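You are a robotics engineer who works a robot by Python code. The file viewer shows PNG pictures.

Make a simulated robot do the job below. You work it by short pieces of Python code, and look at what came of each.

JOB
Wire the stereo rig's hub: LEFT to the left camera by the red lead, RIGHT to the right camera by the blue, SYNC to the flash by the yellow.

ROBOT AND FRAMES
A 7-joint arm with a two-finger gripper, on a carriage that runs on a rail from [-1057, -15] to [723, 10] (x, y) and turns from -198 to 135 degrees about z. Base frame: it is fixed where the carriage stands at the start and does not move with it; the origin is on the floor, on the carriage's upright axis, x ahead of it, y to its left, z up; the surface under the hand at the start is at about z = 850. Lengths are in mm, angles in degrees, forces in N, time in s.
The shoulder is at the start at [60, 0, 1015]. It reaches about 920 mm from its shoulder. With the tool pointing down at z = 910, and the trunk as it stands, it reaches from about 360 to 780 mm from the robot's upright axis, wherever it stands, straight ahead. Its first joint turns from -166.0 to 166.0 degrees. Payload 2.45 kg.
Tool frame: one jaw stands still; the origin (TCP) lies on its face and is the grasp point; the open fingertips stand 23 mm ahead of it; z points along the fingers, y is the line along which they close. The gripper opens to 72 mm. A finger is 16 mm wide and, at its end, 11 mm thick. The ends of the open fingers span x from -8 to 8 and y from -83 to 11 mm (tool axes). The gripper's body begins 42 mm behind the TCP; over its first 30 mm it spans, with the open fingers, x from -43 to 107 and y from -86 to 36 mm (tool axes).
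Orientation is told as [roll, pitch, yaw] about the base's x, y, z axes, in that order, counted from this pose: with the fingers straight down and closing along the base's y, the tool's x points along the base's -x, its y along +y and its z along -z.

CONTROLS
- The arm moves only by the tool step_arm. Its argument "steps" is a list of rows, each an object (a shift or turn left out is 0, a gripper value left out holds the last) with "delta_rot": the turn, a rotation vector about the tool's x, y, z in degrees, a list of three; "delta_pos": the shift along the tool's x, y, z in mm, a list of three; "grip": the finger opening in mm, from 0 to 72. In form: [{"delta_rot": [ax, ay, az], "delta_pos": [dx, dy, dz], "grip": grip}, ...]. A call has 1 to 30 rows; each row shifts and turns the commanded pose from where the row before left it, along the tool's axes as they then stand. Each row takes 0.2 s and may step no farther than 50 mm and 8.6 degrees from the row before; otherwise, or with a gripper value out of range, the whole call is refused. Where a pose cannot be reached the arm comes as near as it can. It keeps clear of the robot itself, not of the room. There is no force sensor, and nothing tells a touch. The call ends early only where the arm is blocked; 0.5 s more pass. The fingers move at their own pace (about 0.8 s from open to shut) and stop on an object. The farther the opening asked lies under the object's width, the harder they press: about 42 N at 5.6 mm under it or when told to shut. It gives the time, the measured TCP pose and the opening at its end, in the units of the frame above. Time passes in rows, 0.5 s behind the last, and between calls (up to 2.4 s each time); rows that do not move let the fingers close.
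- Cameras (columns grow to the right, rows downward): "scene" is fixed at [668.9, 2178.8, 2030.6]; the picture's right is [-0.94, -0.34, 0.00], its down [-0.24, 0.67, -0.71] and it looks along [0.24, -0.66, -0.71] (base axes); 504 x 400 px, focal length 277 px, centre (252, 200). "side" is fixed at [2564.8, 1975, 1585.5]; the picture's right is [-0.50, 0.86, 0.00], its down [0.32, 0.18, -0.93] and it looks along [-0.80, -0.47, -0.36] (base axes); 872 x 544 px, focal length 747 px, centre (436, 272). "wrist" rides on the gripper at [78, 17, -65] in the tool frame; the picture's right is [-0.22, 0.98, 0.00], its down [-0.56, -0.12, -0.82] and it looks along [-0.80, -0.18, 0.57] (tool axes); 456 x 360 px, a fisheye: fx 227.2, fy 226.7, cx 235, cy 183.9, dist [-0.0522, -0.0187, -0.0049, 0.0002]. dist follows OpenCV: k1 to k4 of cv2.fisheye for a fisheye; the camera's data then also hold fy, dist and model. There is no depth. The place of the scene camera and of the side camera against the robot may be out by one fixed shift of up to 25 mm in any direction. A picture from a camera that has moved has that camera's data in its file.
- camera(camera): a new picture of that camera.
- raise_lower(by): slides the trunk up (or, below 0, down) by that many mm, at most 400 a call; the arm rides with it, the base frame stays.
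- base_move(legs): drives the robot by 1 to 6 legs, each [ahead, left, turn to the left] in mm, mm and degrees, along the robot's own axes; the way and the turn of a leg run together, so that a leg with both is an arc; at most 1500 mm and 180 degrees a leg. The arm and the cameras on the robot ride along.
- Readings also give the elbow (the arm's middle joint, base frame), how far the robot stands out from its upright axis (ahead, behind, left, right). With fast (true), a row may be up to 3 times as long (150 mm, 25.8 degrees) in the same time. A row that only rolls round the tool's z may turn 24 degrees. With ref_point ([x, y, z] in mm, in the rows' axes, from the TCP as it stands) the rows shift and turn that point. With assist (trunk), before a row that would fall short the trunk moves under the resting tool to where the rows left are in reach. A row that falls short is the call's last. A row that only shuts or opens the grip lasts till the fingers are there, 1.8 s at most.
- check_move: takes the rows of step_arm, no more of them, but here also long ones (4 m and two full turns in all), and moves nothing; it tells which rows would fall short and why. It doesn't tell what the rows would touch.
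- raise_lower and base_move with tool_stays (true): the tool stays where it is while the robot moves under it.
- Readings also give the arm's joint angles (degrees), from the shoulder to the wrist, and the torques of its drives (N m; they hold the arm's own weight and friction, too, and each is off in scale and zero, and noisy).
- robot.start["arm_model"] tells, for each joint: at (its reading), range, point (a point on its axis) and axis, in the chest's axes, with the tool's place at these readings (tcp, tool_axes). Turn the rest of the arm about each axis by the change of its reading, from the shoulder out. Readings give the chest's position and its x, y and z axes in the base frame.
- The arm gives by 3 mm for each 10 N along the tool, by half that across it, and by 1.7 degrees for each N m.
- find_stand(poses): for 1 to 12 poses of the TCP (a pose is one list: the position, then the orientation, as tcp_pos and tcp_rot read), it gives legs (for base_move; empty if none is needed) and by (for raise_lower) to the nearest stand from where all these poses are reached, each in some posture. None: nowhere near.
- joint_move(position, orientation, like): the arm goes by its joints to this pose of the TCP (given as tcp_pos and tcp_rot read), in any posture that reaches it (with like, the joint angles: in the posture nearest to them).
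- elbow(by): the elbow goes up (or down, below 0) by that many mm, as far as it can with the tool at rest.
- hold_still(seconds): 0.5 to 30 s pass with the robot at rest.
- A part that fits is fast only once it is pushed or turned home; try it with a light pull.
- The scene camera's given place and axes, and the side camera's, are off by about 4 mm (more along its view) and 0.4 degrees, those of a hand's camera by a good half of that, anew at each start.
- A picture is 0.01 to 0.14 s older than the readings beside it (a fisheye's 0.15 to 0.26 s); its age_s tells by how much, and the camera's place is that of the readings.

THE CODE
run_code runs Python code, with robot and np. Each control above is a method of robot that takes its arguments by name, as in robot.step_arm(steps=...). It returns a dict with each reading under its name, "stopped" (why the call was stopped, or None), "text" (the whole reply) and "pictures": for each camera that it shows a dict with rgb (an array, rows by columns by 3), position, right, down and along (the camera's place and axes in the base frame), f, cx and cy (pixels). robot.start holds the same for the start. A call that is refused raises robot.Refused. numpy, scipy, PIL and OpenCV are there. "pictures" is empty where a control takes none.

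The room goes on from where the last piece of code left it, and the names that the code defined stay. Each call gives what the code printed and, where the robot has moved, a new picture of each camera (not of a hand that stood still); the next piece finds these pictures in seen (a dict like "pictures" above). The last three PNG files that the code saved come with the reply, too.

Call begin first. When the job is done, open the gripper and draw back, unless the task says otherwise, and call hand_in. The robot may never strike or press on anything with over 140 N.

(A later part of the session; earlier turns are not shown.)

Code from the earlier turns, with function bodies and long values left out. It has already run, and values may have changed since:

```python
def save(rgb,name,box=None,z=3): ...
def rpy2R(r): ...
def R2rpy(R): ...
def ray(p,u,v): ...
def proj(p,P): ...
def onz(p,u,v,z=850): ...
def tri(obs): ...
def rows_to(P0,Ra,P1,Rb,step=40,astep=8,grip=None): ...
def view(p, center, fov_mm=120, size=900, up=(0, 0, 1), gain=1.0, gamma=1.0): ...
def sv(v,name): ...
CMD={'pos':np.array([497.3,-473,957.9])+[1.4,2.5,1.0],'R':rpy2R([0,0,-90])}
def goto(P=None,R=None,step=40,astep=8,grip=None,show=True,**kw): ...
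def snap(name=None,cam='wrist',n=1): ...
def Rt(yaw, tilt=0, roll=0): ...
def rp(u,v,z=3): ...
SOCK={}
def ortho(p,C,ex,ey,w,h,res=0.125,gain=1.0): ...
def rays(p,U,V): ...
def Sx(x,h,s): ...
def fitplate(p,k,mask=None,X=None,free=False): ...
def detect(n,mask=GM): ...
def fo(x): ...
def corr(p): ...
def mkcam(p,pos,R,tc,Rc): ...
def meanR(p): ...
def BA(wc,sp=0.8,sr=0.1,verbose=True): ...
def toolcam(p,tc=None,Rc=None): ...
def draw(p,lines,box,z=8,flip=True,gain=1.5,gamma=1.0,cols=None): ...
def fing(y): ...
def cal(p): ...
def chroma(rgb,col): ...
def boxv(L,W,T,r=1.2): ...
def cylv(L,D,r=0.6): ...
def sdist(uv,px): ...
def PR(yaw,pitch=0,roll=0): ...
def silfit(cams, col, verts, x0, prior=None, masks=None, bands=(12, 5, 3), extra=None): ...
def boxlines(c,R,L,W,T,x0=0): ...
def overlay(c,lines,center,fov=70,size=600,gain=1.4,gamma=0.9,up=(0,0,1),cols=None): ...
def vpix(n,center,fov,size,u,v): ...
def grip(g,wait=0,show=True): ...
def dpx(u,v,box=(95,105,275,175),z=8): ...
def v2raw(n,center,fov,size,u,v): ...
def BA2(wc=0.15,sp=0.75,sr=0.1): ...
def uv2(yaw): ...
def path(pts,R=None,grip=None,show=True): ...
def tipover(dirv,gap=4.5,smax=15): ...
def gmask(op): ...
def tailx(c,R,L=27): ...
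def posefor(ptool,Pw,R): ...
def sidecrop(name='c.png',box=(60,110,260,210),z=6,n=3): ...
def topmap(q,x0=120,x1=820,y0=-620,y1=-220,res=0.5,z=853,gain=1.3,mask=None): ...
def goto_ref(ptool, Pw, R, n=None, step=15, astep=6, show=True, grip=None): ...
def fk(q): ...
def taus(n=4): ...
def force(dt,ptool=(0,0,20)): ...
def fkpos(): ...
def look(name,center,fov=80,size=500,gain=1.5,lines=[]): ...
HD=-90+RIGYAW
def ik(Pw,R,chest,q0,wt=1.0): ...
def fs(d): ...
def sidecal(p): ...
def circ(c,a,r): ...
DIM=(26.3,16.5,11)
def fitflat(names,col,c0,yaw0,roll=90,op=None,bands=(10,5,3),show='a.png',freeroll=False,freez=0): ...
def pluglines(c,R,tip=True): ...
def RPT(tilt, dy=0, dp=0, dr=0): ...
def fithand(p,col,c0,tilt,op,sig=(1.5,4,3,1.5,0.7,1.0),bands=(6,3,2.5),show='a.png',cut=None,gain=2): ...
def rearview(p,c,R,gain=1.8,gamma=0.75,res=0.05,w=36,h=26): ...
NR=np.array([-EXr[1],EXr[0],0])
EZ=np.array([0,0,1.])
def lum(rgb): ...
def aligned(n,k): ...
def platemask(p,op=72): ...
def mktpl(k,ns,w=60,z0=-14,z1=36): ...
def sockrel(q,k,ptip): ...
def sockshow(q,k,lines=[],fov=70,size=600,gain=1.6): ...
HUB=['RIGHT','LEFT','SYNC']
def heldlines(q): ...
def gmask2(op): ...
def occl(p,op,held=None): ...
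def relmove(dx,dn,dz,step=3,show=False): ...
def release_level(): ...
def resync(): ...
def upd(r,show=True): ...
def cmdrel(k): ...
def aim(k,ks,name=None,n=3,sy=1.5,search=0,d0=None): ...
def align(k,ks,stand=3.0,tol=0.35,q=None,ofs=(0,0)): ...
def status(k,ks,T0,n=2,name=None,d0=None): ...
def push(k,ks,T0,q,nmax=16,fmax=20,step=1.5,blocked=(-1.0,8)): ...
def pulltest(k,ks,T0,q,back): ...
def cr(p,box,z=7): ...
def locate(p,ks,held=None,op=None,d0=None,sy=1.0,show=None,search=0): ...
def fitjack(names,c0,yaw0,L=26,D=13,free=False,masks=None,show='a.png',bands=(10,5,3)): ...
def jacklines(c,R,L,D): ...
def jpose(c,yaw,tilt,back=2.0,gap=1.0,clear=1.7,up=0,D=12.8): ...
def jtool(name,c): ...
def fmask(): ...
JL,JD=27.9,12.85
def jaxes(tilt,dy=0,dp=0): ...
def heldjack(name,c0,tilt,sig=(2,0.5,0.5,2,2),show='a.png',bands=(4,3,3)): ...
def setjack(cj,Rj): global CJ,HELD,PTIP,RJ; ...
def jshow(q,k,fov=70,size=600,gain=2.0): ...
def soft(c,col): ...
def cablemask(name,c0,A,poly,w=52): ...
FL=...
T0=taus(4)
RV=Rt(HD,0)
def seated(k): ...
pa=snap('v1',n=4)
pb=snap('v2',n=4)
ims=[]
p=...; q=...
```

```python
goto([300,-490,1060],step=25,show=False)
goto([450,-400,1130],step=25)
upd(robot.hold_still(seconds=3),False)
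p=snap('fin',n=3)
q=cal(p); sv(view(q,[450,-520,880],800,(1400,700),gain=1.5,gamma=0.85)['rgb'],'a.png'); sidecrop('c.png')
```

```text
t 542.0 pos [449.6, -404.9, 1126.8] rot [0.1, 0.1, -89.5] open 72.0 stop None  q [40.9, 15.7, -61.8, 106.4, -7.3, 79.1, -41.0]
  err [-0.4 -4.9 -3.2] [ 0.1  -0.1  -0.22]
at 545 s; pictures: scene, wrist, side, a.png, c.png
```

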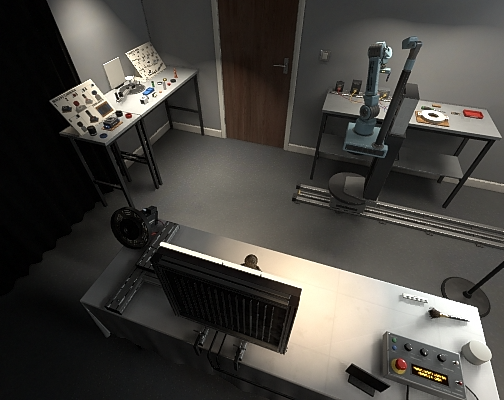

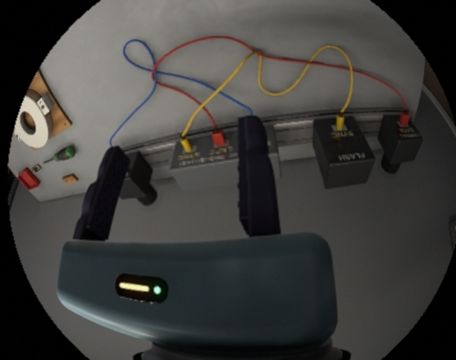

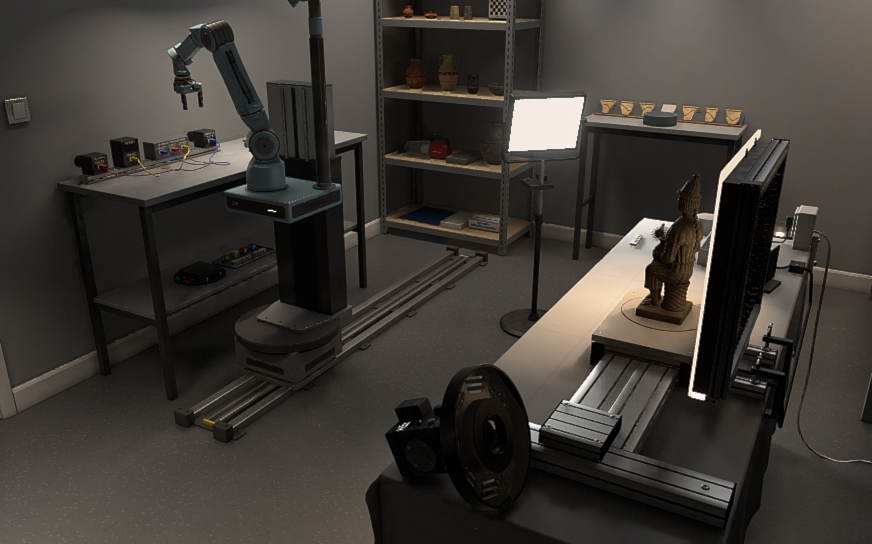

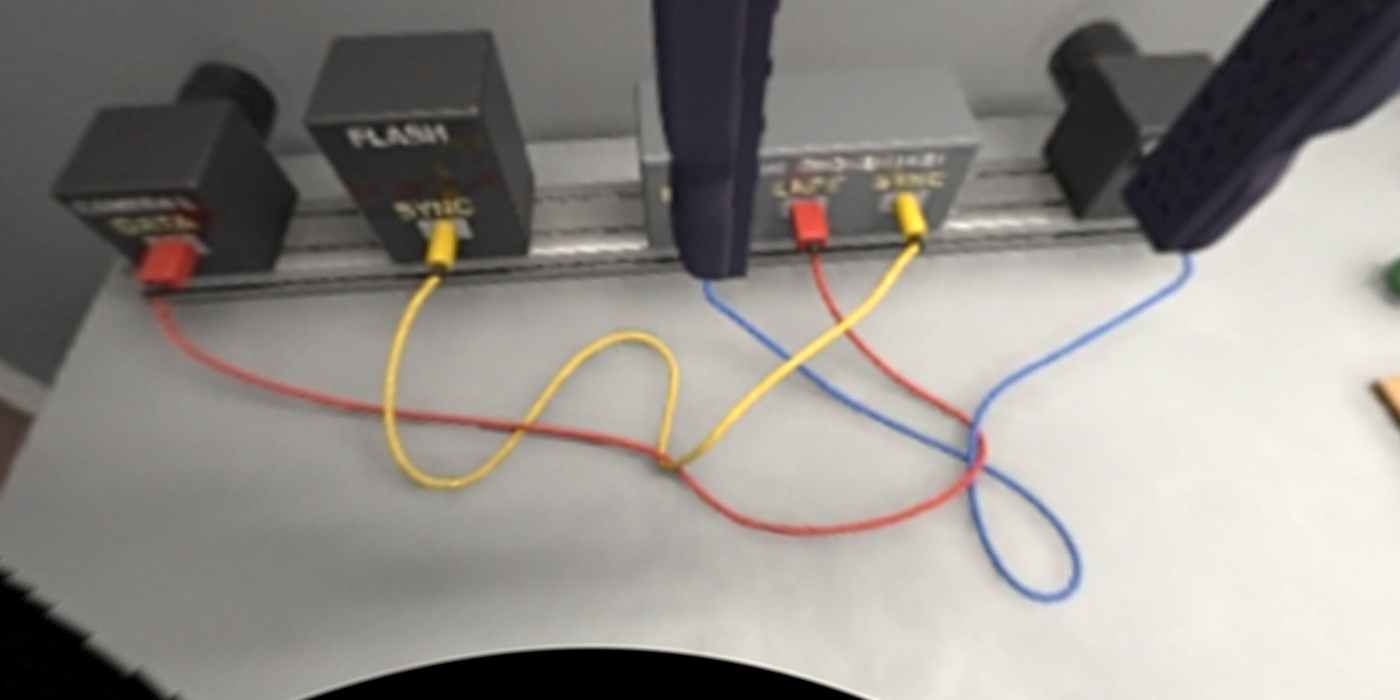

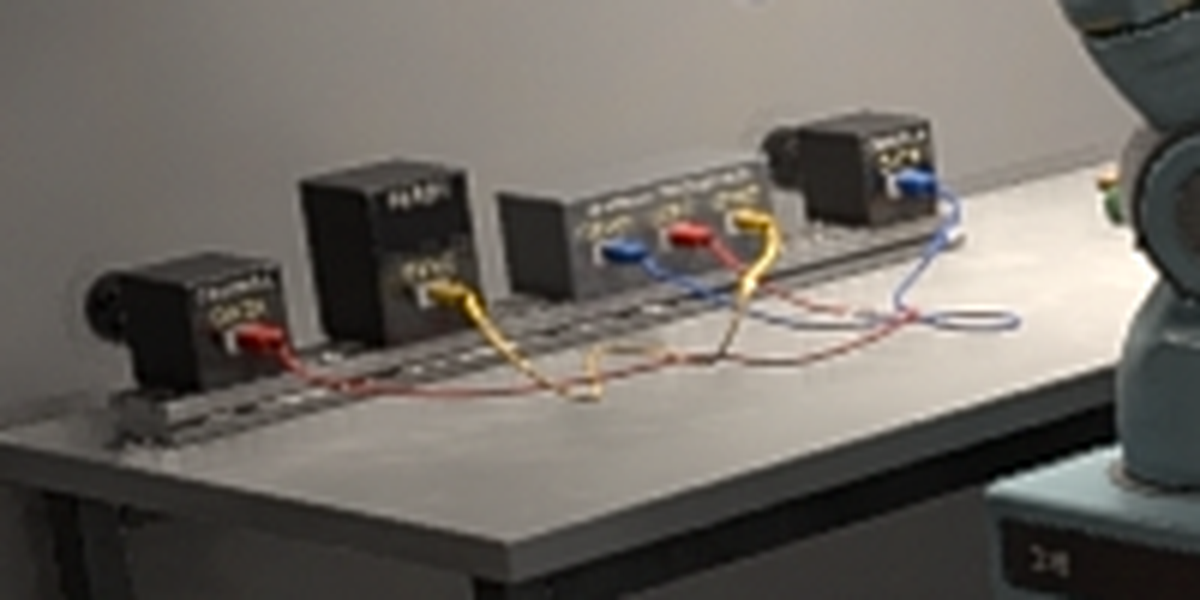

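Request:
hand_in()

```text
Handed in.
```

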